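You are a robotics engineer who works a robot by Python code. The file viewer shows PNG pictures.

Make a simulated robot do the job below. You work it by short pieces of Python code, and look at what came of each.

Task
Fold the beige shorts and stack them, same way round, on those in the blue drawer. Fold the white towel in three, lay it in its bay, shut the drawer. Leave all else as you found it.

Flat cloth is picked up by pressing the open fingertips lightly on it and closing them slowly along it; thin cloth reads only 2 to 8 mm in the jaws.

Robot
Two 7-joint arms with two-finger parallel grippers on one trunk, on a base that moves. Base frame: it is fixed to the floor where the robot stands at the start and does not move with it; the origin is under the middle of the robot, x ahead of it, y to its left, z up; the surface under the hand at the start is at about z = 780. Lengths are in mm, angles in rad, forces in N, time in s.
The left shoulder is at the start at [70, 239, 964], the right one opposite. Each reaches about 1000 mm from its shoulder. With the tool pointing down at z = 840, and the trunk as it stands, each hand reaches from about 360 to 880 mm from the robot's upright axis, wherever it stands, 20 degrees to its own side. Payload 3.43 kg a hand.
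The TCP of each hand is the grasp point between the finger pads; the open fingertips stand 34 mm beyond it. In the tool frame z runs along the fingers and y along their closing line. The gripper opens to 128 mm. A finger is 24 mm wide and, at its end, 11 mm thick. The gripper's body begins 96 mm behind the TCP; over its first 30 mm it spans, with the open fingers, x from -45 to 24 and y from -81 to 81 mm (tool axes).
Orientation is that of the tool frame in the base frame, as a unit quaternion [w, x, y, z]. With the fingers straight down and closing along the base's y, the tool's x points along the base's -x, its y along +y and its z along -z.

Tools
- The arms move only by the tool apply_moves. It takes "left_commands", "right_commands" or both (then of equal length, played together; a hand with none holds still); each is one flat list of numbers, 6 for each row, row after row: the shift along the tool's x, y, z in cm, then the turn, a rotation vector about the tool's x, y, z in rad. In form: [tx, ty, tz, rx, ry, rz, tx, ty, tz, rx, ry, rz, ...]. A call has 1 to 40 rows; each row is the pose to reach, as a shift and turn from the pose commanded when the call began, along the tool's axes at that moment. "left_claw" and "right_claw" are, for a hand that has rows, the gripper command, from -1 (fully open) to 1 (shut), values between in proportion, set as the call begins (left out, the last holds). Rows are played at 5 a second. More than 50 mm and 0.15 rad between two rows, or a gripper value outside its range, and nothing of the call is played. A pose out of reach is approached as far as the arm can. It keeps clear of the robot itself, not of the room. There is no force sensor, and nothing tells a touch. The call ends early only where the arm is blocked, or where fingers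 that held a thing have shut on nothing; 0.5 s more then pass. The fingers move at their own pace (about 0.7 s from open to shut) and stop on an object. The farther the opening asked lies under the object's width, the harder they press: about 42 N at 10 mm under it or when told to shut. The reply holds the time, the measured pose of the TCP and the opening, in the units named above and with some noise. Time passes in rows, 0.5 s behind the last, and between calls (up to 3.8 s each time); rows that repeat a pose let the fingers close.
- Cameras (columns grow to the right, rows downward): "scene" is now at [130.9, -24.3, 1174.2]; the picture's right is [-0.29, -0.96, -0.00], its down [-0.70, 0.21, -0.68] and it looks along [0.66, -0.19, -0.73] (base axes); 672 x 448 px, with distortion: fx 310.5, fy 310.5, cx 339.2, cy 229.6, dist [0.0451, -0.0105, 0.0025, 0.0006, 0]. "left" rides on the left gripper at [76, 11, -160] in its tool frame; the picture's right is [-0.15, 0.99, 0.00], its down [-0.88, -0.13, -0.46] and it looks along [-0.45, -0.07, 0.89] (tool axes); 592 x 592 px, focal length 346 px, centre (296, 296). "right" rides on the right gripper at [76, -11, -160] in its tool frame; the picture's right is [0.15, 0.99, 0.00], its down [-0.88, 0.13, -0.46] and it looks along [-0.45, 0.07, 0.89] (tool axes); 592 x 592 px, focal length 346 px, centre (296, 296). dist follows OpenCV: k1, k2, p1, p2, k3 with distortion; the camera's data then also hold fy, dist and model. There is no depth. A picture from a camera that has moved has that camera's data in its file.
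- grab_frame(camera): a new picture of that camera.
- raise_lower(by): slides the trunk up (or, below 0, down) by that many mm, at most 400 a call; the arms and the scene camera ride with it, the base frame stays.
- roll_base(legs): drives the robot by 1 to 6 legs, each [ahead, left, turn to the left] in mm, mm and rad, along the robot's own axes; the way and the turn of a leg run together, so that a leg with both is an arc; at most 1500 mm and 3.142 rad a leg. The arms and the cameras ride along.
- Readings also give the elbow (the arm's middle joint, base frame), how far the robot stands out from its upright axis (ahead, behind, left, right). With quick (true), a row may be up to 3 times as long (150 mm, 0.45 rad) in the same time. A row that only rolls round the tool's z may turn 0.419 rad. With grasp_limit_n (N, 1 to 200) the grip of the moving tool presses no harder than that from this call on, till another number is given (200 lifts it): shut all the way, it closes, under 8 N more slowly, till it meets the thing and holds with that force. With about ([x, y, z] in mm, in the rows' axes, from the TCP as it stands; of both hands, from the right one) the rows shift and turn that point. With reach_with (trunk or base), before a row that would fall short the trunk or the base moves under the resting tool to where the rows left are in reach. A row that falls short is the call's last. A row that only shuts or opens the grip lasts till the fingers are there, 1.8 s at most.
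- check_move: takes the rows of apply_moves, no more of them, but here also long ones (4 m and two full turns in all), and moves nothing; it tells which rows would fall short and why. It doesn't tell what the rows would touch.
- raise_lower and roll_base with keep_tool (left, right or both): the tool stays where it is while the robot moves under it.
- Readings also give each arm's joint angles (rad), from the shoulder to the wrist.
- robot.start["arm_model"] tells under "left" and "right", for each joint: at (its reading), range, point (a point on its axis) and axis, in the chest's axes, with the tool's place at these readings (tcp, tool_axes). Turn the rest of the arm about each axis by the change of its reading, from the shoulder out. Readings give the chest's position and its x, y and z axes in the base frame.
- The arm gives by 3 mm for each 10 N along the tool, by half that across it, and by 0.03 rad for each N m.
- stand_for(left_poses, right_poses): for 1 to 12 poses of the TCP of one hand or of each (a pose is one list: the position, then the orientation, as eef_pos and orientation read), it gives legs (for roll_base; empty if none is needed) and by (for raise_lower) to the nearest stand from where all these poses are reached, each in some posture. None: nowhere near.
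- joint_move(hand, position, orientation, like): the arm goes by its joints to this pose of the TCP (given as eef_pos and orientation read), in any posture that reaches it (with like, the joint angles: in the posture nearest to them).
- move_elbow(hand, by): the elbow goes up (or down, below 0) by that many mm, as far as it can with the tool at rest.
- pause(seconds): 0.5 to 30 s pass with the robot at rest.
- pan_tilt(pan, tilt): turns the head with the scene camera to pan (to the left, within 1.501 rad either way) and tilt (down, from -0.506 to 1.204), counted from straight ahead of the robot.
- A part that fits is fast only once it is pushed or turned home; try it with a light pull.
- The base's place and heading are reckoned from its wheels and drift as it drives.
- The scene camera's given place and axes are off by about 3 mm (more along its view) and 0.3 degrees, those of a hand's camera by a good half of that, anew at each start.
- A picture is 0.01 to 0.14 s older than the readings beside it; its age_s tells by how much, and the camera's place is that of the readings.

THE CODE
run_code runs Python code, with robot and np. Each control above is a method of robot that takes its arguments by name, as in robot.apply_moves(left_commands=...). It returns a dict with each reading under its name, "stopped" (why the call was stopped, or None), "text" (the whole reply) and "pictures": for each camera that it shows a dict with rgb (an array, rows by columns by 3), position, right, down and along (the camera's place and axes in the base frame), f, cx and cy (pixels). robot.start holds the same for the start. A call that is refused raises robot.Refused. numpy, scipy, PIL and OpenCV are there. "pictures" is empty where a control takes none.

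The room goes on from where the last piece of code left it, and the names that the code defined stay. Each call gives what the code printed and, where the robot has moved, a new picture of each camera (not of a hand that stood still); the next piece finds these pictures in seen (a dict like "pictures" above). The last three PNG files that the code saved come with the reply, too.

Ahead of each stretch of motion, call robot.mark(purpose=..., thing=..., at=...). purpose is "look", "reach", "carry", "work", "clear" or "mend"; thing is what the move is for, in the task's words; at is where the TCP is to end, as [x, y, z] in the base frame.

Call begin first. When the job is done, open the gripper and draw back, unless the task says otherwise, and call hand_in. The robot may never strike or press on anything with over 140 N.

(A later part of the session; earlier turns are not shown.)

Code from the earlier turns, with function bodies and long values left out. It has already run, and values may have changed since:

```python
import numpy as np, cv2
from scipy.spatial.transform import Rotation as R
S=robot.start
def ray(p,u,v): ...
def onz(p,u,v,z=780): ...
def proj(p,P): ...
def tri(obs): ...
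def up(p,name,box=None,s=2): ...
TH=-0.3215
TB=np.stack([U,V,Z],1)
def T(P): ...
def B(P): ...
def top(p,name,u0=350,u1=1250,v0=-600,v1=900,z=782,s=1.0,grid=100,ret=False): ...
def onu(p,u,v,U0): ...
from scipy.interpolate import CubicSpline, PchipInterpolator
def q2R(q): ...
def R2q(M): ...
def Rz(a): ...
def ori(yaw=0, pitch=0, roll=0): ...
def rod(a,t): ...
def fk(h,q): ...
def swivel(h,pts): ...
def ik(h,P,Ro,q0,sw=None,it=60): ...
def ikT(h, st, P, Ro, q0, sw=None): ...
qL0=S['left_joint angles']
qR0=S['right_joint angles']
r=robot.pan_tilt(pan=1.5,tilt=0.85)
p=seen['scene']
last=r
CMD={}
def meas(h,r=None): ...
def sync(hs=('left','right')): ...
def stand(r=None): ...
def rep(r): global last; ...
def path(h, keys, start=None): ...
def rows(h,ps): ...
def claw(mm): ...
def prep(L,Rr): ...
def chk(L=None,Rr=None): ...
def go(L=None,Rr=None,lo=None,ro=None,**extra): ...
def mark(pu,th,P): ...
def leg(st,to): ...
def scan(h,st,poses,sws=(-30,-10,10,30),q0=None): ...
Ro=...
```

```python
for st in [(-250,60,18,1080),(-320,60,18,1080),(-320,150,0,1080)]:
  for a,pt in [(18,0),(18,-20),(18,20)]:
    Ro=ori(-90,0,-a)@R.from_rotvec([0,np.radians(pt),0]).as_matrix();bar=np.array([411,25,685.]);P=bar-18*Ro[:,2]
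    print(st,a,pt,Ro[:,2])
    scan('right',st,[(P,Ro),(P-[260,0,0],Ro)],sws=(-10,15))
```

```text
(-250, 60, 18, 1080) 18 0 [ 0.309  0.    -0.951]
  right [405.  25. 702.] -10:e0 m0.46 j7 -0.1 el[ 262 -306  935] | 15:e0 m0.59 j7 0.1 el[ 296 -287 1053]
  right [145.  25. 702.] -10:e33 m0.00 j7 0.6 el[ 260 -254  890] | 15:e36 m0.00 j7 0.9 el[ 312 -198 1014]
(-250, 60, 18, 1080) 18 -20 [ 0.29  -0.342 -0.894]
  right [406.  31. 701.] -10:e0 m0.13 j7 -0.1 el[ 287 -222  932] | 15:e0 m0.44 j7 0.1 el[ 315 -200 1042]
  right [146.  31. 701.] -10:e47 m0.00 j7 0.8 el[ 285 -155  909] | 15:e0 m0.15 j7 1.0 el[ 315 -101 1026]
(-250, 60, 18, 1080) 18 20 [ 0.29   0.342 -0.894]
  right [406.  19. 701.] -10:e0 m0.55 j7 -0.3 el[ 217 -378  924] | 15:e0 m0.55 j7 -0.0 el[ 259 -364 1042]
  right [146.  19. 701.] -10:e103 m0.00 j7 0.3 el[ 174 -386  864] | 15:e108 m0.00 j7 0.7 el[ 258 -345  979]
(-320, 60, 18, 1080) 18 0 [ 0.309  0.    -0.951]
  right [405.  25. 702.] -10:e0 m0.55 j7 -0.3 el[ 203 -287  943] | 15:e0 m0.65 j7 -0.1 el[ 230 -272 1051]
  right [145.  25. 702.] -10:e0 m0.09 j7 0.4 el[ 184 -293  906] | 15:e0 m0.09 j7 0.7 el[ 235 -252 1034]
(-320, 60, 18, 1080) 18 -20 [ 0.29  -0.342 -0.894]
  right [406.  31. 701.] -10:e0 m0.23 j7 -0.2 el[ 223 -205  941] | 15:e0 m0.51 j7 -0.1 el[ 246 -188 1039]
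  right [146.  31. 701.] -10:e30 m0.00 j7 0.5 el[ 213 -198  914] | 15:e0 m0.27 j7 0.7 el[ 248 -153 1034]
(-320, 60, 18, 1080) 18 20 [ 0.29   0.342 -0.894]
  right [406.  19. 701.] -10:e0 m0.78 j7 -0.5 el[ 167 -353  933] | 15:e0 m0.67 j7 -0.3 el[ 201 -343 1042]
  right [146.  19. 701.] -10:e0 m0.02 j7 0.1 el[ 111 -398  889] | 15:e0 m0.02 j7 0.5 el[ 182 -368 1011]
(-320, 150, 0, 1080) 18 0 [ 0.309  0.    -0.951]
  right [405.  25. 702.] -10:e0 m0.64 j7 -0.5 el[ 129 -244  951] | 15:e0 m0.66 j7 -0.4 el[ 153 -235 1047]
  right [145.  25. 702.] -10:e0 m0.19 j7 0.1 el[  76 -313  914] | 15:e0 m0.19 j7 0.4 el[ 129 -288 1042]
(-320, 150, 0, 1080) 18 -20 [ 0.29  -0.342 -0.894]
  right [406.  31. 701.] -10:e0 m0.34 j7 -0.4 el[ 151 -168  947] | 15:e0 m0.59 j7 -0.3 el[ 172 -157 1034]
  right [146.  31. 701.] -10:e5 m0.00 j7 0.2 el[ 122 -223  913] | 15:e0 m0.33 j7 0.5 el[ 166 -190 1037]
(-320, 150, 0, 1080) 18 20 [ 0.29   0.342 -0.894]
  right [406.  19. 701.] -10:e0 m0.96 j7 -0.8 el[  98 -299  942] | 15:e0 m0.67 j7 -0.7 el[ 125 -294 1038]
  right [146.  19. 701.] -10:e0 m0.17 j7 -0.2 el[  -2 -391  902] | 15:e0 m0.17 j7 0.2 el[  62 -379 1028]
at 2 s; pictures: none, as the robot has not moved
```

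```python
mark("reach","blue drawer handle",(405,30,702))
lg=leg(stand(),(-320,120,10));print(lg)
r=robot.roll_base(legs=[lg]);last=r;sync();rep(r)
r=robot.raise_lower(by=120);last=r;sync();rep(r)
r=robot.pan_tilt(pan=-0.1,tilt=0.72);last=r;sync();rep(r)
```

```text
[-280.2, 191.4, -0.145]
t 4.8 stopped None stand [-314.1  114.9    9.4  963.6] out [570.0, 300.0, 440.0, 710.0]
  left [187.8 245.3 879.5] dev [0. 0. 0.] ang 0.000 open 128.0 elb [  81.  563. 1062.] q [ 1.8   0.39 -1.44  1.87  1.84 -1.71  1.52]
  right [ 124.2 -160.2  862.6] dev [0. 0. 0.] ang 0.000 open 128.0 elb [  11. -471. 1023.] q [ 1.92  1.24 -1.5   2.36 -1.2   1.77 -1.98]
t 6.9 stopped None stand [-314.1  114.9    9.4 1082.1] out [570.0, 300.0, 440.0, 710.0]
  left [188.5 245.2 998.6] dev [0. 0. 0.] ang 0.000 open 128.0 elb [  80.  562. 1182.] q [ 1.81  0.39 -1.44  1.87  1.84 -1.71  1.51]
  right [ 124.3 -160.3  981.7] dev [0. 0. 0.] ang 0.000 open 128.0 elb [  11. -471. 1143.] q [ 1.92  1.24 -1.5   2.36 -1.2   1.77 -1.98]
t 9.0 stopped None stand [-314.1  114.9    9.4 1082.1] out [570.0, 300.0, 440.0, 710.0]
  left [188.3 245.4 999.3] dev [0. 0. 0.] ang 0.000 open 128.0 elb [  80.  563. 1182.] q [ 1.81  0.39 -1.44  1.87  1.84 -1.71  1.51]
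  right [ 124.5 -160.2  982.5] dev [0. 0. 0.] ang 0.000 open 128.0 elb [  11. -471. 1143.] q [ 1.92  1.24 -1.5   2.36 -1.2   1.77 -1.98]
at 9 s; pictures: scene, right, left
```

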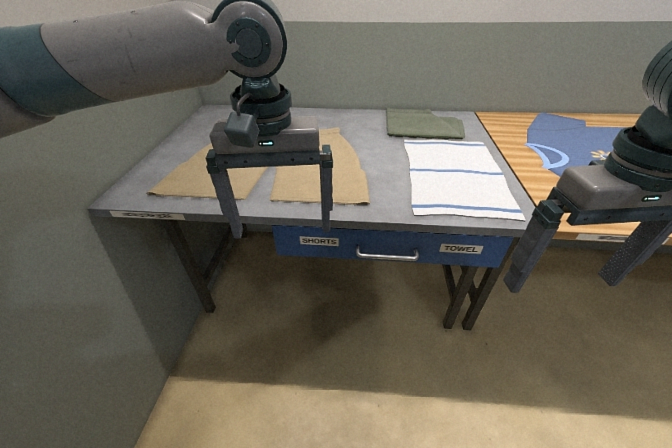

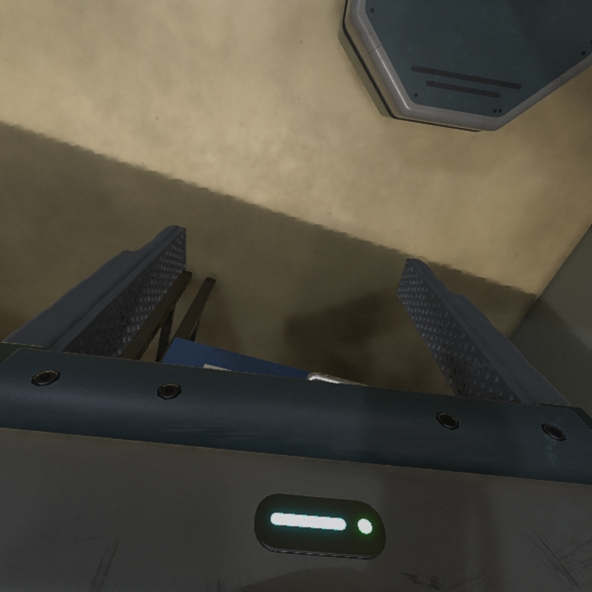

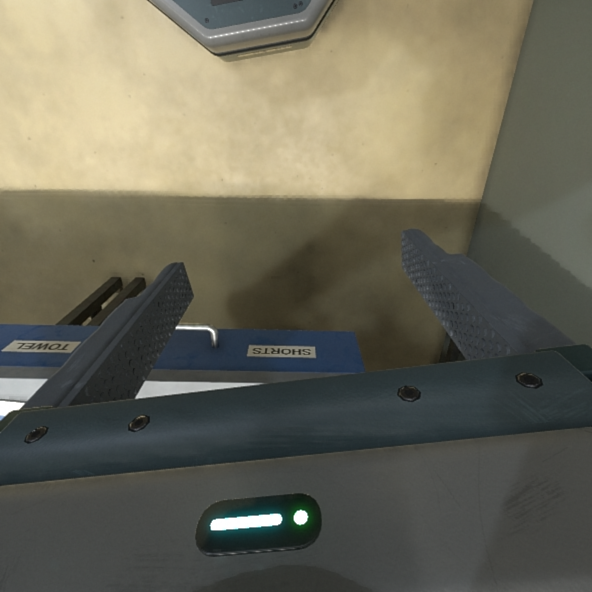

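```python
sc2=seen['scene'];l2=seen['left'];r2=seen['right']
top(sc2,'a.png')
up(sc2,'b.png',(260,200,520,290),5)
print(T(onz(sc2,359,256,685)),T(onz(sc2,416,259,685)),T(onz(l2,213,330,685)),T(onz(r2,311,377,685)))
for uv in [(90,209),(300,219),(525,231)]: print(T(onz(sc2,*uv,780)))
Rh=ori(-90,0,-22);bar=np.array([411,30,685.]);Pg=bar-16*Rh[:,2]
print(Pg)
chk(Rr=[(16,Pg-75*Rh[:,2]+[-10,0,0],Rh),(6,Pg,Rh),(12,Pg-[240,0,0],Rh)])
```

```text
[407.543 115.717 685.   ] [406.761 -37.164 685.   ] [416.788 115.255 685.   ] [409.922 -41.455 685.   ]
[447.041 839.569 780.   ]
[440.496 274.902 780.   ]
[ 430.612 -289.49   780.   ]
[405.006  30.    699.835]
STEP TOO BIG right 32.31683757685886 0.1648101577367989
every row is in reach
at 9 s; pictures: scene, a.png, b.png
```

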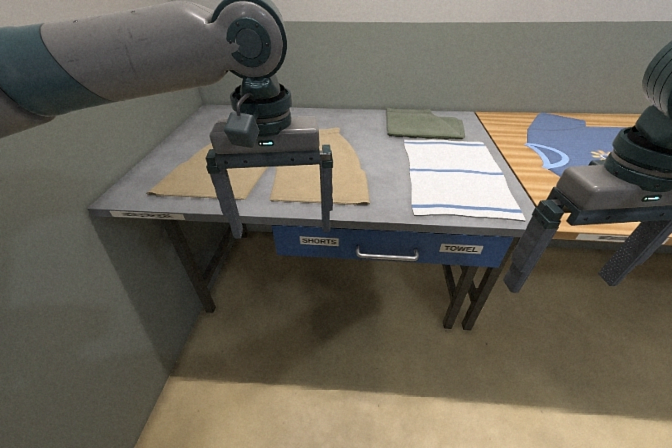

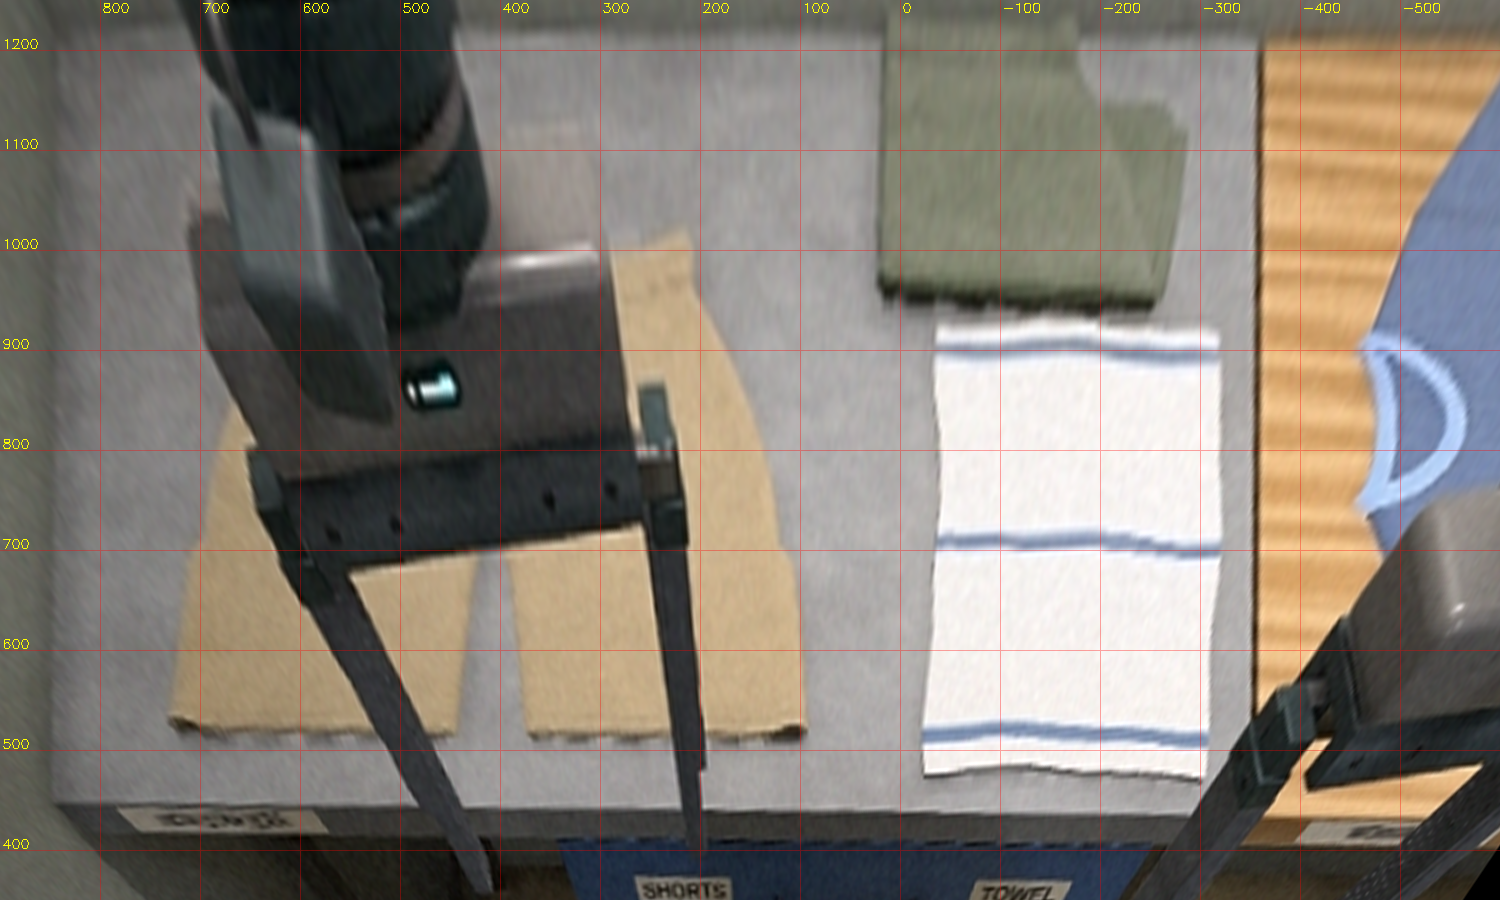

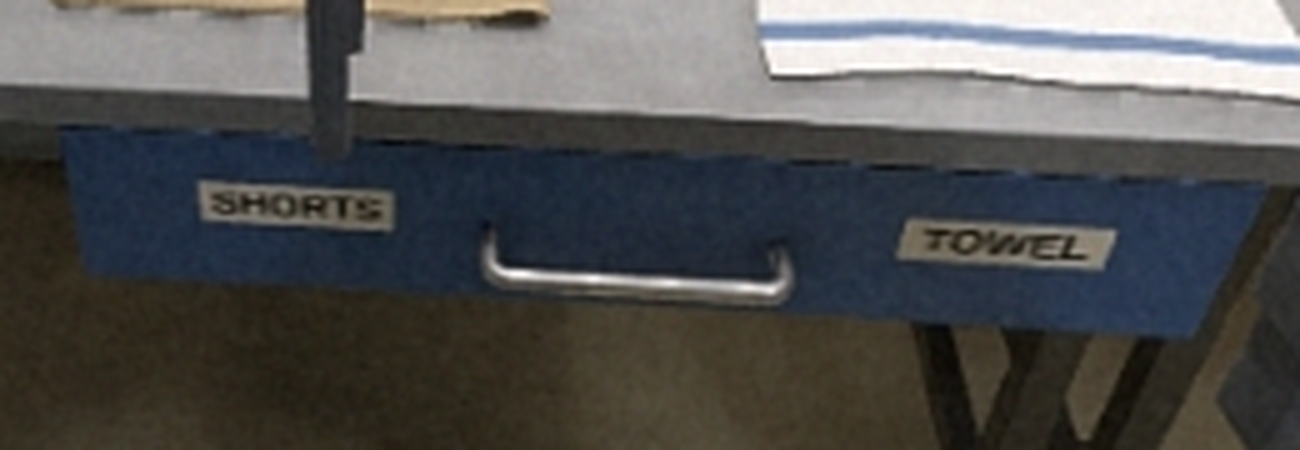

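```python
Rh=ori(-90.6,0,-22);bar=np.array([409,35,685.]);Pg=bar-16*Rh[:,2]
mark("reach","blue drawer handle",Pg)
r=go(Rr=[(19,Pg-60*Rh[:,2],Rh)],ro=30)
```

```text
t 14.0 stopped None stand [-314.1  114.9    9.4 1082.3] out [710.0, 300.0, 440.0, 550.0]
  left [188.2 245.9 999.4] dev [-0.1  0.5  0.1] ang 0.000 open 128.0 elb [  80.  562. 1183.] q [ 1.81  0.39 -1.44  1.88  1.84 -1.71  1.52]
  right [379.7  35.8 756.4] dev [-0.8  0.5  0.9] ang 0.003 open 29.7 elb [ 180. -281. 1028.] q [ 1.43  0.65 -1.65  1.82 -2.12  1.36 -0.15]
["right joints allow a turn about the tool's z of: [3.84, -3.142]"]
at 14 s; pictures: scene, right
```

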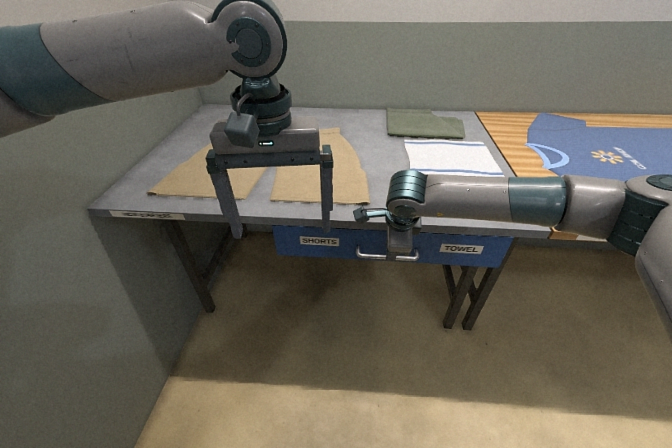

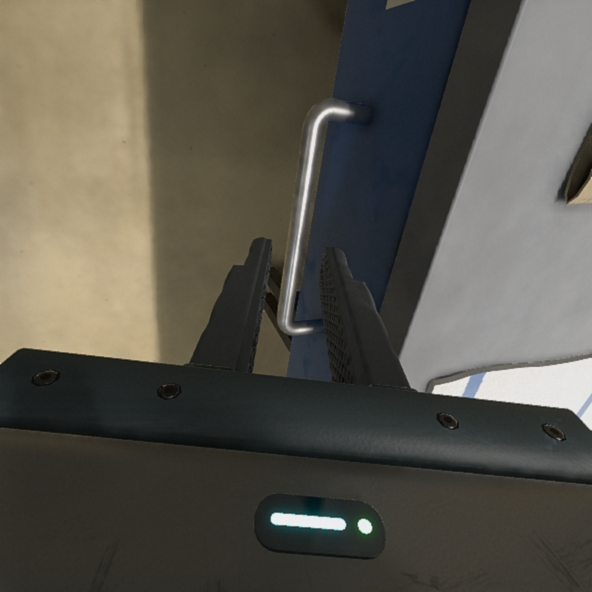

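```python
p=seen['right'];r3=p
for uv in [(314,140),(303,210),(289,310)]:
    print(T(onz(p,*uv,685)))
print([ (T(x[0]),x[1]) for x in [tri([(p,316,110),(sc2,358,256),(l2,214,329)]),tri([(p,285,328),(sc2,417,259),(r2,310,376)])]])
for uv in [(520,5),(455,195),(412,320)]: print('edge',T(onz(p,*uv,780)))
print('post base',T(onz(p,363,113,685)))
for uv in [(347,10),(330,150),(292,350)]: print('front bottom',onu(p,*uv,444))
```

```text
[410.863 100.667 685.   ]
[410.489  56.517 685.   ]
[411.292 -23.054 685.   ]
[(array([412.319, 117.484, 682.443]), [array([ 2.9, -0.1]), array([ 0.4, -0.6]), array([ 0.5, -2.1])]), (array([411.815, -42.087, 680.596]), [array([-0.3, -0.9]), array([ 0.4, -0.2]), array([0.2, 0. ])])]
edge [439.633 158.869 780.   ]
edge [439.911  90.929 780.   ]
edge [440.014  24.152 780.   ]
post base [442.076 119.876 685.   ]
front bottom [444.    179.648 635.647]
front bottom [444.     93.062 645.614]
front bottom [ 444.    -102.345  637.526]
at 14 s; pictures: none, as the robot has not moved
```

```python
bar=np.array([409,36,683.]);Pg=bar-18*Rh[:,2]
mark("reach","blue drawer handle",Pg)
r=go(Rr=[(6,Pg,Rh)])
r=go(Rr=[(1,Pg,Rh)],ro=0,grasp_limit_n=30)
```

```text
t 15.7 stopped None stand [-314.1  114.9    9.4 1082.7] out [730.0, 300.0, 440.0, 540.0]
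  left [188.2 245.8 999.3] dev [-0.1  0.4  0. ] ang 0.000 open 128.0 elb [  80.  562. 1183.] q [ 1.81  0.39 -1.44  1.88  1.84 -1.71  1.52]
  right [401.3  36.  701. ] dev [-1.  -0.   1.3] ang 0.003 open 29.7 elb [ 181. -266. 1002.] q [ 1.36  0.62 -1.69  1.69 -2.17  1.26 -0.18]
["right joints allow a turn about the tool's z of: [3.84, -3.142]"]
t 16.9 stopped None stand [-314.1  114.9    9.4 1082.7] out [730.0, 300.0, 440.0, 540.0]
  left [188.4 245.9 999.2] dev [ 0.1  0.6 -0.1] ang 0.000 open 128.0 elb [  80.  563. 1183.] q [ 1.81  0.39 -1.44  1.88  1.84 -1.71  1.52]
  right [402.4  36.4 701. ] dev [0.2 0.4 1.3] ang 0.007 open 11.9 elb [ 181. -265. 1002.] q [ 1.36  0.62 -1.69  1.69 -2.17  1.26 -0.19]
["right joints allow a turn about the tool's z of: [3.84, -3.142]"]
at 17 s; pictures: scene, right
```

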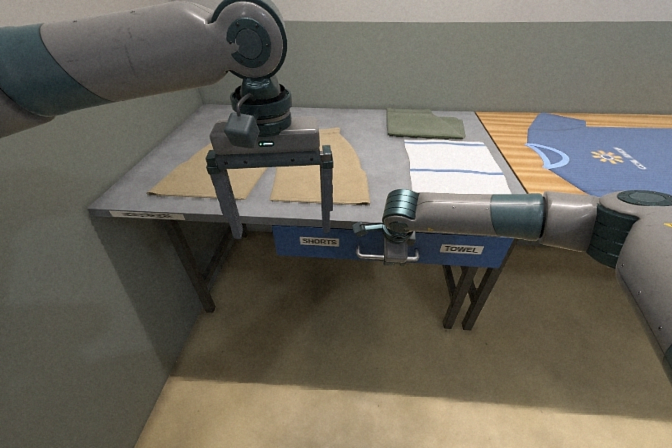

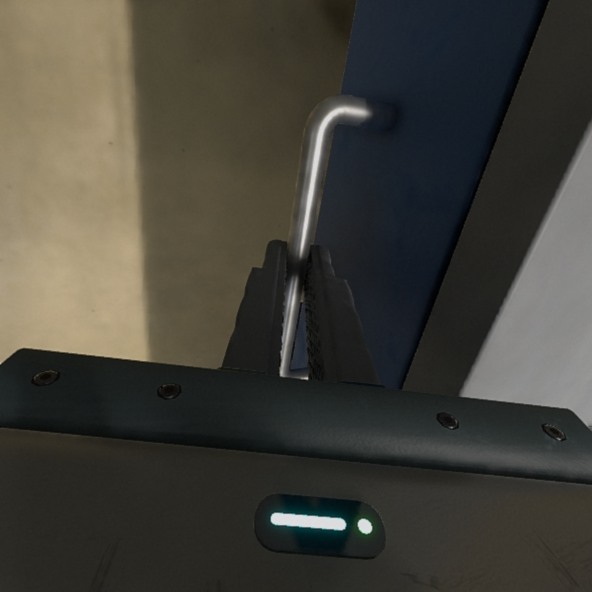

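```python
Ppull=Pg+[-230,1,0]
mark("work","blue drawer",Ppull)
r=go(Rr=[(13,Ppull,Rh)])
sc3=seen['scene'] if False else None
```

```text
t 19.9 stopped None stand [-314.1  114.9    9.4 1083.4] out [570.0, 300.0, 440.0, 550.0]
  left [188.1 246.3 999.4] dev [-0.2  0.9  0.1] ang 0.000 open 128.0 elb [  80.  562. 1183.] q [ 1.81  0.39 -1.44  1.88  1.84 -1.71  1.52]
  right [172.   38.1 701.2] dev [-0.3  1.   1.5] ang 0.011 open 11.9 elb [ 162. -285.  964.] q [ 1.25  0.66 -1.76  2.36 -2.4   1.63  0.35]
["right joints allow a turn about the tool's z of: [3.142, -3.84]"]
at 20 s; pictures: scene, right
```

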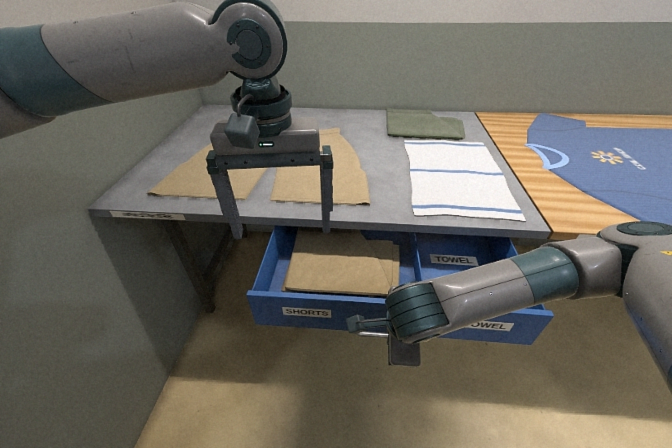

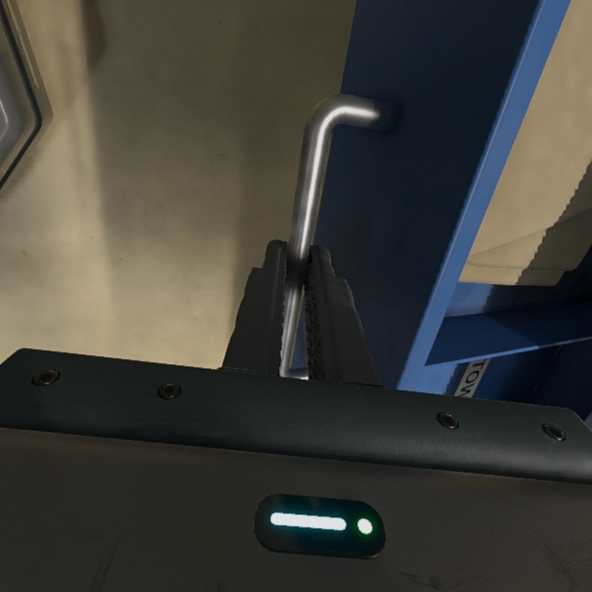

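```python
sc3=seen['scene'];r4=seen['right']
def avg(cam,n=6):
    ps=[robot.grab_frame(camera=cam)['pictures'][cam] for i in range(n)]
    p=dict(ps[-1]);p['rgb']=np.mean([np.array(x['rgb'],float) for x in ps],0).round().astype(np.uint8);return p
sc3=avg('scene');l3=avg('left')
up(sc3,'a.png',(240,210,560,330),5)
up(l3,'b.png',(0,150,592,420),3)
up(r4,'c.png',(400,0,592,420),3)
```

```text
at 20 s; pictures: a.png, b.png, c.png
```

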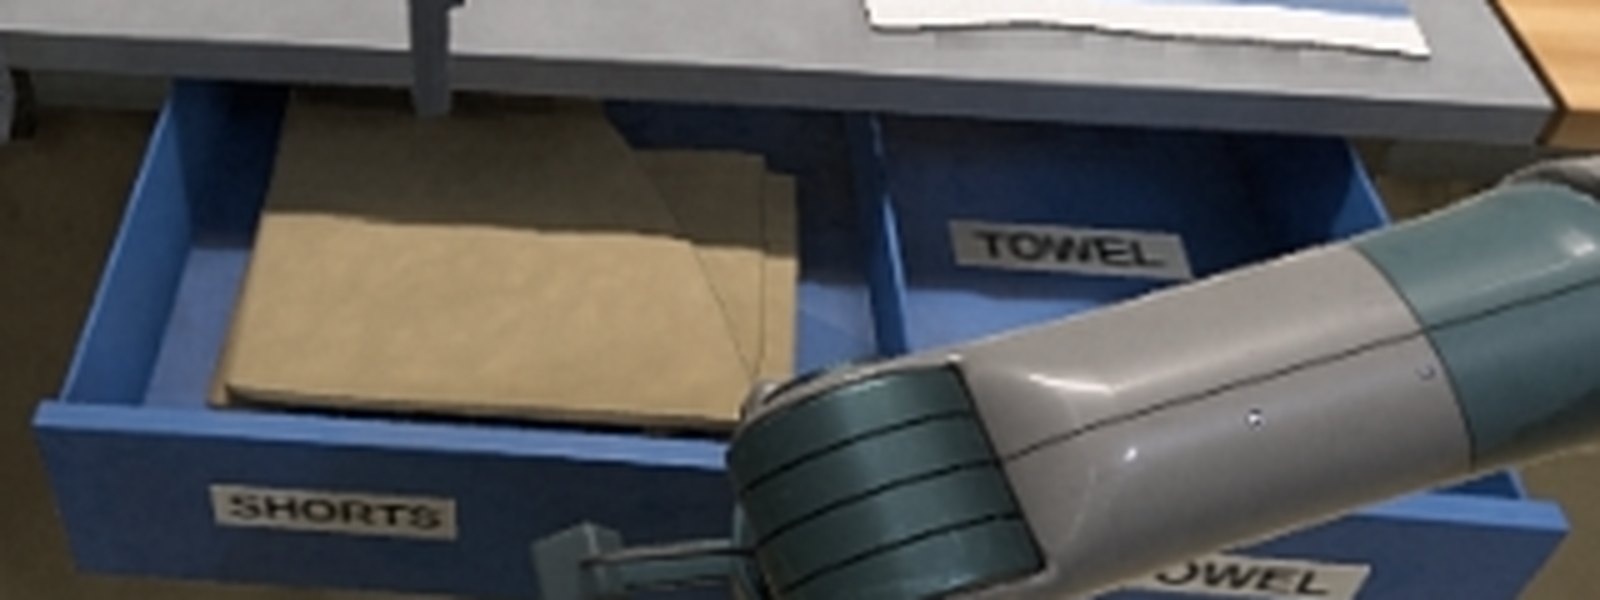

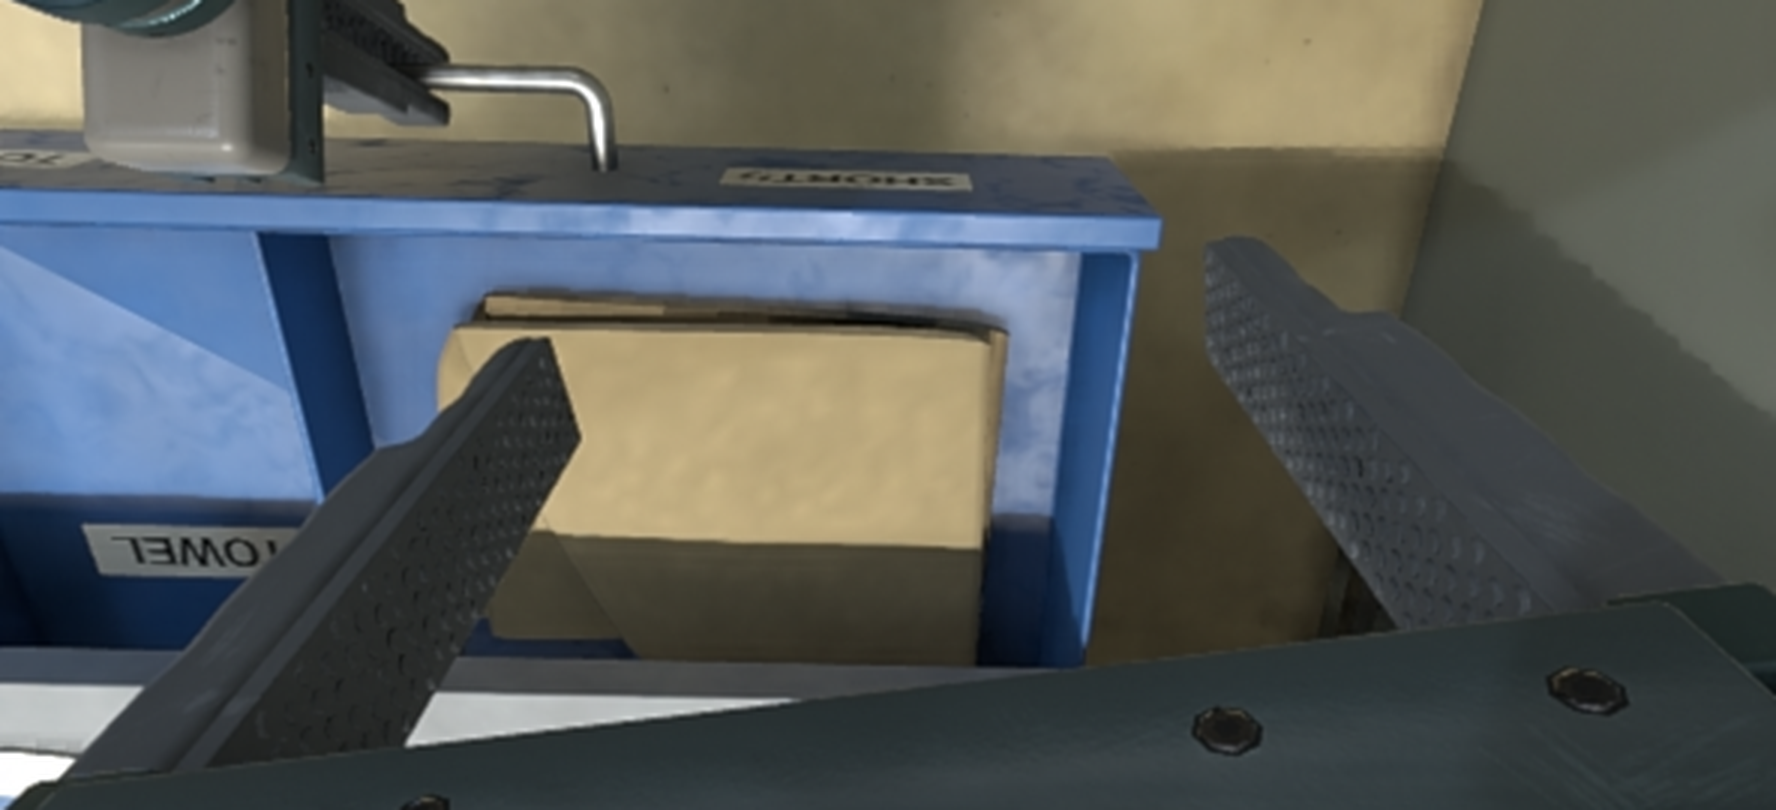

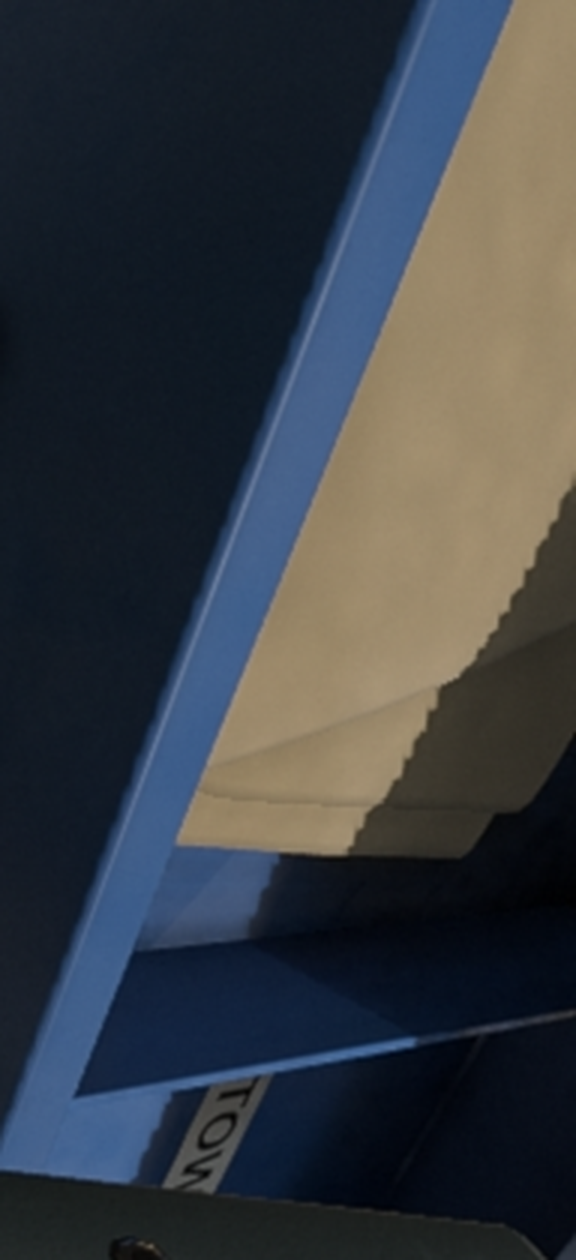

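```python
def S5(x,y): return (sc3,240+x/5-0.4,210+y/5-0.4)
def L3(x,y): return (l3,x/3-0.33,150+y/3-0.33)
def R3(x,y): return (r4,400+x/3-0.33,y/3-0.33)
def pt(n,o):
    X,e=tri(o);print(n,T(X).round(1),e)
pt('stack front-left top',[S5(228,385),L3(985,340)])
pt('lower front-left',[S5(210,403),L3(1005,332)])
pt('hem/waist crossing',[S5(632,150),L3(620,637)])
pt('front top-left outer',[S5(35,425),L3(1160,216)])
pt('label towel LL',[S5(957,265),L3(300,530)])
pt('label towel UR',[S5(1183,236),L3(100,575)])
pt('label towel LR',[S5(1190,277),L3(82,523)])
pt('divider top front',[L3(260,233),R3(78,1098)])
pt('lower hem right',[S5(795,177),L3(495,637),R3(465,855)])
pt('lower front right',[L3(455,327),R3(200,790)])
for z in (645,):
    for n,o in dict(floorL=L3(1078,255),floorL2=L3(1042,660),div=L3(330,238),div2=L3(372,440),divR=S5(900,290),right=L3(35,640),right2=S5(1315,240)).items(): print(n,T(onz(o[0],o[1],o[2],z)))
for n,o in dict(sideL=L3(1135,258),sideL2=L3(1085,660),sideR=S5(1350,145),sideR2=S5(1520,485),div=L3(260,233),div2=L3(318,495),div3=S5(875,120),div4=S5(905,345)).items(): print(n,T(onz(o[0],o[1],o[2],735)))
top(l3,'a.png',150,550,-350,450,z=675,s=2,grid=50)
top(sc3,'b.png',150,600,-350,450,z=675,s=2,grid=50)
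```

```text
stack front-left top [299.4 297.1 677.8] [array([ 0.7, -0.2]), array([ 1. , -0.4])]
lower front-left [302.6 309.2 658.2] [array([ 0.7, -0.2]), array([ 1. , -0.4])]
hem/waist crossing [489.7  96.  672.7] [array([ 0.3, -0.3]), array([ 0.5, -0.6])]
front top-left outer [217.2 356.  750.4] [array([ 0.8, -0.1]), array([ 1.4, -0.3])]
label towel LL [435.4 -88.8 647.3] [array([ 0.4, -0.6]), array([ 0.8, -0.9])]
label towel UR [ 478.4 -226.4  635.1] [array([ 0.2, -0.3]), array([ 0.4, -0.5])]
label towel LR [ 435.  -215.5  646.3] [array([ 0.1, -0.2]), array([ 0.2, -0.3])]
divider top front [235.7  -1.7 742.2] [array([7.8, 1.6]), array([-3.9, 14.8])]
lower hem right [518.5  -3.1 635.6] [array([-0.7, -1.9]), array([-4.7, -1.4]), array([-2. , -6.4])]
lower front right [289.2  46.1 700.5] [array([ 1.5, -0.2]), array([-0.2,  3.2])]
floorL [265.76  343.638 645.   ]
floorL2 [525.333 347.555 645.   ]
div [264.176 -35.613 645.   ]
div2 [378.936 -38.073 645.   ]
divR [414.068 -53.674 645.   ]
right [ 521.898 -274.488  645.   ]
right2 [ 469.562 -293.594  645.   ]
sideL [239.637 350.424 735.   ]
sideL2 [452.484 351.626 735.   ]
sideR [ 451.936 -275.488  735.   ]
sideR2 [ 241.982 -273.494  735.   ]
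div [235.916 -15.202 735.   ]
div2 [361.86  -20.028 735.   ]
div3 [454.488 -30.446 735.   ]
div4 [298.8   -26.071 735.   ]
at 20 s; pictures: a.png, b.png
```

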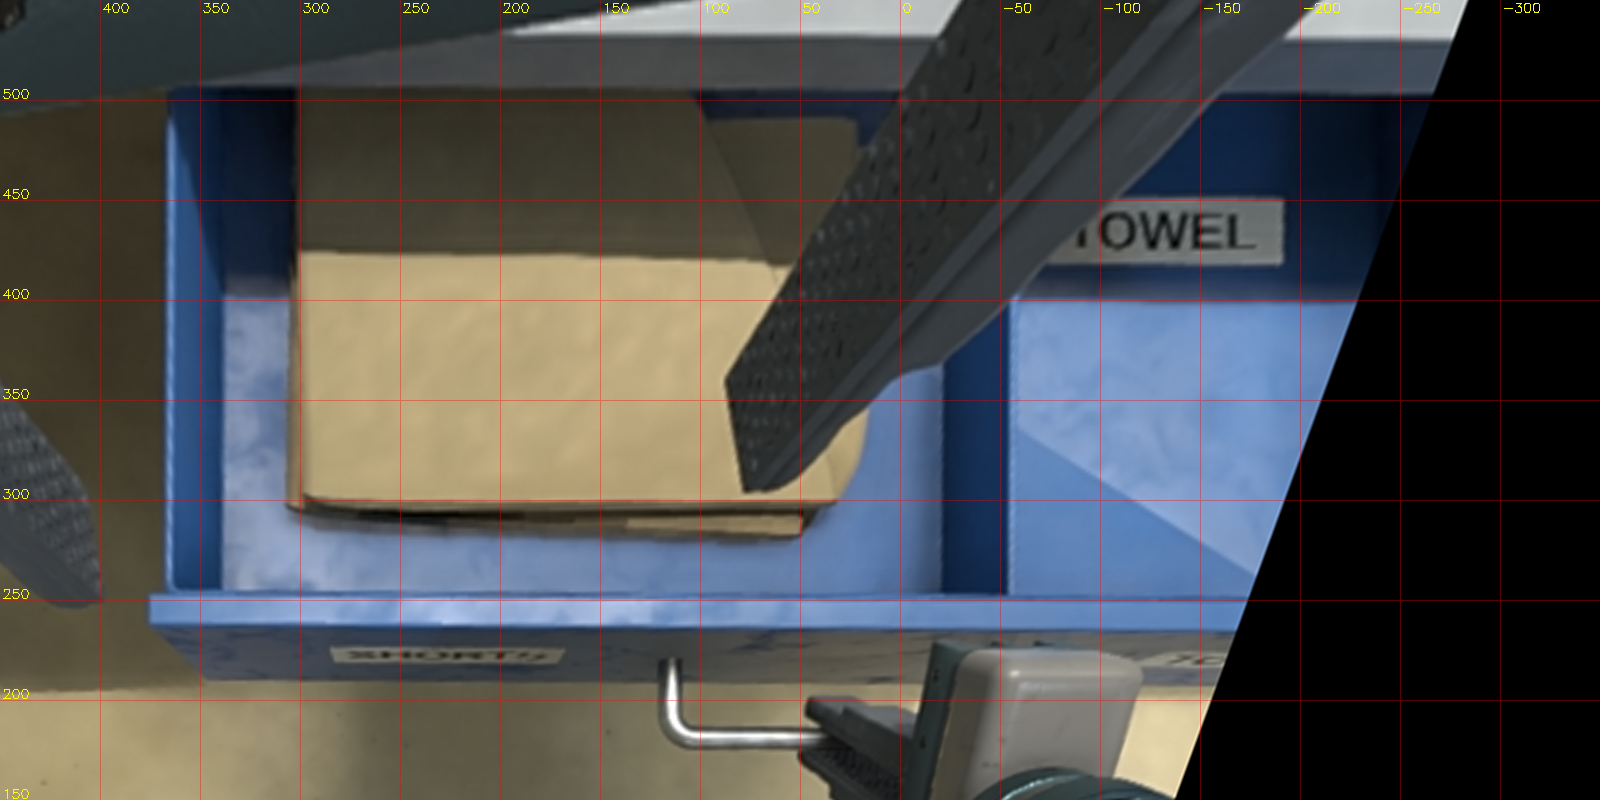

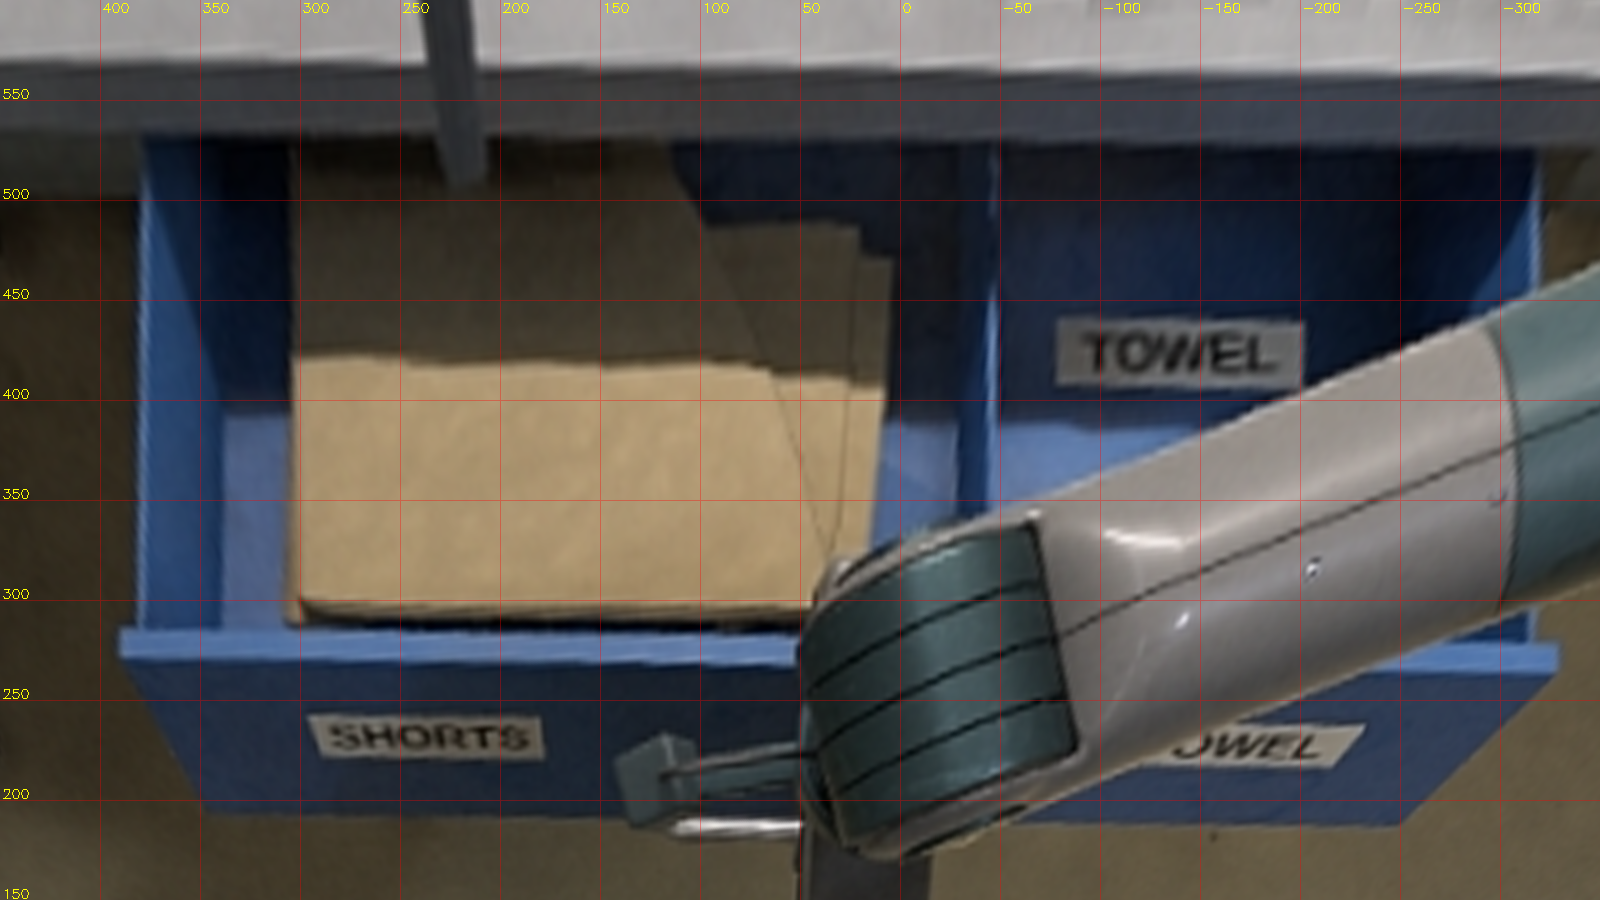

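```python
def segd(a,b,c,d):
    t=np.linspace(0,1,12)[:,None];A=a+(b-a)*t;C=c+(d-c)*t
    return np.linalg.norm(A[:,None]-C[None],axis=2).min()
def caps(h,pts,P,Ro):
    sg=1 if h=='left' else -1
    return [(pts[1],pts[3],68),(pts[3],pts[5],50),(pts[5],P-130*Ro[:,2],48),(P-115*Ro[:,2]-60*Ro[:,1],P-115*Ro[:,2]+60*Ro[:,1],38),(P-100*Ro[:,2],P+30*Ro[:,2],25),(P+Ro@[90,sg*11,-175],P+Ro@[40,0,-175],28)]
def clear(cl,cr): return min(segd(a,b,c,d)-r1-r2 for a,b,r1 in cl for c,d,r2 in cr)
def best_ik(h,st,P,Ro,sw,q0=None):
    best=None
    for j7 in ([None] if q0 is not None else [])+[0,-2,2]:
        q=np.array(q0 if q0 is not None else (qL0 if h=='left' else qR0),float)
        if j7 is not None: q[6]=j7
        x=ikT(h,st,np.array(P,float),Ro,q,sw)
        if best is None or x[1]-x[3]<best[1]-best[3]: best=x
        if best[1]<1 and best[3]>0.03: break
    return best
def tipP(tip,Ro): return np.array(tip,float)-34*Ro[:,2]
def evalpair(st,tl,Rl,tr,Rr,sw=0,pr=True):
    Pl,Pr=tipP(tl,Rl),tipP(tr,Rr)
    a=best_ik('left',st,Pl,Rl,sw);b=best_ik('right',st,Pr,Rr,sw)
    cl,cr=caps('left',a[2],Pl,Rl),caps('right',b[2],Pr,Rr)
    wall=852-max(max(x[1],y[1])+rr for x,y,rr in cl);c=clear(cl,cr)
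    if pr: print(st,f"L e{a[1]:.0f} m{a[3]:.2f} q{a[0].round(1)} R e{b[1]:.0f} m{b[3]:.2f} q{b[0].round(1)} wall {wall:.0f} clr {c:.0f}")
    return a,b,wall,c
print(swivel('right',fk('right',last['right_joint angles'])[2]))
print(ori(0,0,30)[:,2])
print('start')
for st in [(230,120,45,1100),(230,150,40,1100),(230,100,35,1100),(230,60,30,1100),(230,60,40,1100),(230,0,30,1100)]:
    evalpair(st,(545,705,780),ori(0,0),(980,595,780),ori(0,28))
print('end')
for st in [(230,100,35,1100),(230,60,30,1100),(230,0,30,1100),(200,100,10,1100),(200,50,10,1100),(150,50,10,1100),(200,100,0,1150)]:
    evalpair(st,(545,130,795),ori(0,0,25),(980,240,795),ori(0,28,25))
```

```text
1.1819171854218133
[ 0.    -0.5   -0.866]
start
(230, 120, 45, 1100) L e0 m0.49 q[ 1.5  0.6 -1.6  1.6  1.5 -1.5  0.2] R e0 m0.58 q[ 1.5  0.2 -1.6  0.8 -2.1  1.4 -1.6] wall 30 clr 199
(230, 150, 40, 1100) L e0 m0.48 q[ 1.5  0.7 -1.6  1.8  1.5 -1.5  0.4] R e0 m0.53 q[ 1.5  0.1 -1.6  0.9 -2.1  1.4 -1.6] wall -12 clr 199
(230, 100, 35, 1100) L e0 m0.49 q[ 1.5  0.9 -1.6  1.8  1.5 -1.5  0.3] R e32 m0.17 q[ 1.5 -0.2 -1.5  0.3 -2.2  1.3 -1.9] wall 25 clr 199
(230, 60, 30, 1100) L e0 m0.49 q[ 1.4  1.  -1.5  1.7  1.5 -1.5  0.2] R e123 m0.12 q[ 1.4 -0.3 -1.5  0.3 -2.2  1.3 -1.8] wall 49 clr 199
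(230, 60, 40, 1100) L e0 m0.49 q[ 1.5  0.8 -1.6  1.6  1.5 -1.5  0.1] R e39 m0.11 q[ 1.5 -0.3 -1.5  0.1 -2.1  1.2 -1.9] wall 49 clr 199
(230, 0, 30, 1100) L e0 m0.49 q[ 1.4  1.  -1.5  1.5  1.5 -1.5 -0. ] R e207 m0.12 q[ 1.4 -0.3 -1.8  0.3 -2.   1.3 -1.8] wall 49 clr 199
end
(230, 100, 35, 1100) L e0 m0.30 q[ 1.5  0.1 -1.7  2.2  1.4 -1.1  1.5] R e0 m0.07 q[ 1.4  0.5 -1.6  1.5 -2.1  1.9 -1.5] wall 205 clr 107
(230, 60, 30, 1100) L e0 m0.22 q[ 1.5  0.3 -1.7  2.3  1.4 -1.1  1.5] R e0 m0.12 q[ 1.4  0.3 -1.6  1.3 -2.2  1.9 -1.6] wall 205 clr 124
(230, 0, 30, 1100) L e0 m0.20 q[ 1.5  0.4 -1.7  2.3  1.5 -1.1  1.4] R e0 m0.16 q[ 1.5  0.1 -1.6  1.  -2.2  1.8 -1.6] wall 216 clr 134
(200, 100, 10, 1100) L e0 m0.09 q[ 1.5  0.5 -1.7  2.4  1.3 -1.1  1.8] R e0 m0.20 q[ 1.4 -0.2 -1.6  0.7 -2.2  1.7 -1.9] wall 204 clr 63
(200, 50, 10, 1100) L e0 m0.05 q[ 1.4  0.6 -1.6  2.5  1.3 -1.1  1.7] R e85 m0.00 q[ 1.4 -0.4 -1.6  0.2 -2.2  1.5 -2.1] wall 202 clr 38
(150, 50, 10, 1100) L e0 m0.20 q[ 1.5  0.6 -1.6  2.3  1.4 -1.1  1.5] R e105 m0.11 q[ 1.5 -0.3 -1.7  0.4 -2.2  1.6 -2.1] wall 205 clr 47
(200, 100, 0, 1150) L e0 m0.00 q[ 1.3  0.6 -1.7  2.5  1.1 -1.1  1.9] R e1253 m0.00 q[ 2.3 -0.4 -1.8  0.1 -2.9 -2.   1.8] wall 210 clr 193
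at 20 s; pictures: none, as the robot has not moved
```

```python
for ro_ in (0,-20,-35):
  print('end roll',ro_)
  for st in [(230,110,43,1100),(200,110,45,1100),(200,20,40,1100),(150,0,35,1100),(150,-50,30,1100),(180,50,15,1100)]:
    evalpair(st,(545,130,795),ori(0,0,ro_),(980,240,795),ori(0,28,ro_))
print('start')
for st in [(230,110,43,1100),(200,110,45,1100),(200,110,45,1200)]:
    evalpair(st,(545,705,780),ori(0,0),(980,595,780),ori(0,28))
```

```text
end roll 0
(230, 110, 43, 1100) L e0 m0.05 q[ 1.5 -0.4 -1.6  2.   1.5 -1.5  1.6] R e0 m0.43 q[ 1.4  1.  -1.5  2.  -2.2  1.6 -1.4] wall 317 clr 49
(200, 110, 45, 1100) L e0 m0.01 q[ 1.5 -0.4 -1.6  1.9  1.5 -1.5  1.5] R e0 m0.47 q[ 1.4  1.1 -1.5  1.9 -2.2  1.5 -1.5] wall 321 clr 49
(200, 20, 40, 1100) L e0 m0.30 q[ 1.5 -0.1 -1.6  2.   1.5 -1.5  1.5] R e0 m0.48 q[ 1.4  0.7 -1.6  1.6 -2.2  1.5 -1.5] wall 324 clr 125
(150, 0, 35, 1100) L e0 m0.39 q[ 1.5 -0.  -1.6  2.   1.5 -1.5  1.4] R e0 m0.58 q[ 1.5  0.5 -1.6  1.3 -2.1  1.4 -1.7] wall 332 clr 128
(150, -50, 30, 1100) L e0 m0.46 q[ 1.5  0.2 -1.6  2.1  1.5 -1.5  1.3] R e0 m0.63 q[ 1.5  0.2 -1.6  1.  -2.1  1.4 -1.8] wall 335 clr 132
(180, 50, 15, 1100) L e0 m0.27 q[ 1.5  0.2 -1.6  2.2  1.5 -1.5  1.8] R e0 m0.53 q[ 1.5  0.1 -1.6  1.1 -2.1  1.4 -1.8] wall 318 clr 116
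end roll -20
(230, 110, 43, 1100) L e127 m0.00 q[ 1.5 -0.4 -1.7  1.9  1.5 -1.9  1.7] R e0 m0.45 q[ 1.2  1.2 -1.4  2.1 -2.2  1.2 -1.5] wall 338 clr 42
(200, 110, 45, 1100) L e154 m0.00 q[ 1.5 -0.4 -1.7  1.8  1.5 -1.9  1.6] R e0 m0.52 q[ 1.2  1.3 -1.3  2.  -2.2  1.1 -1.6] wall 328 clr 41
(200, 20, 40, 1100) L e0 m0.08 q[ 1.5 -0.3 -1.7  1.9  1.5 -1.9  1.6] R e0 m0.65 q[ 1.4  0.9 -1.5  1.8 -2.2  1.2 -1.5] wall 411 clr 63
(150, 0, 35, 1100) L e0 m0.14 q[ 1.5 -0.2 -1.7  1.9  1.4 -1.9  1.5] R e0 m0.74 q[ 1.4  0.7 -1.6  1.5 -2.1  1.1 -1.7] wall 415 clr 88
(150, -50, 30, 1100) L e0 m0.13 q[ 1.5 -0.  -1.7  2.   1.4 -1.9  1.5] R e0 m0.78 q[ 1.4  0.5 -1.6  1.3 -2.1  1.  -1.7] wall 415 clr 117
(180, 50, 15, 1100) L e0 m0.14 q[ 1.5 -0.  -1.7  2.1  1.6 -1.9  1.9] R e0 m0.74 q[ 1.5  0.3 -1.6  1.4 -2.1  1.  -1.8] wall 415 clr 85
end roll -35
(230, 110, 43, 1100) L e226 m0.00 q[ 1.4 -0.4 -1.8  1.8  1.5 -2.   1.7] R e0 m0.45 q[ 0.8  1.3 -1.1  2.1 -2.2  0.8 -1.7] wall 339 clr 38
(200, 110, 45, 1100) L e252 m0.00 q[ 1.4 -0.4 -1.8  1.7  1.5 -2.   1.6] R e0 m0.53 q[ 0.7  1.4 -0.9  2.  -2.2  0.8 -1.8] wall 329 clr 36
(200, 20, 40, 1100) L e52 m0.00 q[ 1.5 -0.4 -1.8  1.8  1.5 -2.   1.6] R e0 m0.64 q[ 1.3  1.1 -1.4  1.8 -2.2  0.8 -1.6] wall 444 clr 62
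(150, 0, 35, 1100) L e35 m0.00 q[ 1.5 -0.4 -1.7  1.7  1.4 -2.   1.5] R e0 m0.80 q[ 1.3  0.8 -1.5  1.6 -2.1  0.8 -1.8] wall 478 clr 56
(150, -50, 30, 1100) L e37 m0.00 q[ 1.5 -0.2 -1.7  1.9  1.4 -2.   1.5] R e0 m0.84 q[ 1.4  0.6 -1.6  1.4 -2.   0.7 -1.8] wall 476 clr 89
(180, 50, 15, 1100) L e27 m0.00 q[ 1.5 -0.2 -1.7  1.9  1.6 -2.   1.9] R e0 m0.86 q[ 1.4  0.5 -1.6  1.4 -2.   0.7 -2. ] wall 480 clr 56
start
(230, 110, 43, 1100) L e0 m0.49 q[ 1.5  0.7 -1.6  1.7  1.5 -1.5  0.2] R e0 m0.48 q[ 1.5  0.1 -1.6  0.7 -2.1  1.4 -1.7] wall 34 clr 199
(200, 110, 45, 1100) L e0 m0.49 q[ 1.5  0.6 -1.6  1.5  1.5 -1.5  0.2] R e0 m0.50 q[ 1.5  0.1 -1.6  0.6 -2.1  1.3 -1.8] wall 48 clr 199
(200, 110, 45, 1200) L e0 m0.60 q[ 1.3  0.5 -1.6  1.5  1.4 -1.4  0.2] R e0 m0.20 q[ 1.3 -0.1 -1.6  0.2 -2.1  1.1 -1.9] wall 49 clr 199
at 20 s; pictures: none, as the robot has not moved
```

```python
mark("work","blue drawer",Pg)
r=go(Rr=[(13,Pg+[1.5,0,0],Rh)])
ST1=(200,110,45)
def via(st_to,P,Ro):
    # pose now that the base ride turns into (P,Ro) at stand st_to
    s=stand();M=Rz(np.radians(s[2]-st_to[2]))
    return M@(np.array(P,float)-[st_to[0],st_to[1],0])+[s[0],s[1],0],M@Ro
PL,RL=via(ST1,(545,690,930),ori(0,0));PR,RR=via(ST1,(925,570,915),ori(0,28))
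print(PL,PR)
mark("clear","blue drawer handle",Pg-70*Rh[:,2])
r=go(Rr=[(1,CMD['right'][0],Rh)],ro=28)
kR=[(5,Pg-70*Rh[:,2],Rh),(7,(390,40,900),ori(-72,8,-12)),(9,PR,RR)]
kL=[(21,PL,RL)]
chk(kL,kR)
```

```text
t 23.0 stopped None stand [-314.1  114.9    9.4 1083.3] out [730.0, 300.0, 440.0, 540.0]
  left [188.1 245.9 999.4] dev [-0.2  0.6  0.1] ang 0.000 open 128.0 elb [  80.  562. 1183.] q [ 1.81  0.39 -1.44  1.88  1.84 -1.71  1.52]
  right [402.   36.3 701.2] dev [-1.7  0.2  1.5] ang 0.011 open 11.9 elb [ 181. -265. 1003.] q [ 1.36  0.62 -1.69  1.68 -2.16  1.26 -0.2 ]
["right joints allow a turn about the tool's z of: [3.84, -3.142]"]
[304.191 385.352 930.   ] [543.136  66.439 915.   ]
t 23.6 stopped None stand [-314.1  114.9    9.4 1083.3] out [740.0, 300.0, 440.0, 540.0]
  left [188.5 245.9 999.3] dev [0.2 0.5 0. ] ang 0.000 open 128.0 elb [  80.  562. 1183.] q [ 1.81  0.39 -1.44  1.88  1.84 -1.71  1.52]
  right [403.2  36.  701. ] dev [-0.6 -0.   1.3] ang 0.003 open 27.7 elb [ 181. -265. 1002.] q [ 1.36  0.62 -1.69  1.68 -2.17  1.26 -0.19]
["right joints allow a turn about the tool's z of: [3.84, -3.142]"]
every row is in reach
at 24 s; pictures: scene, right
```

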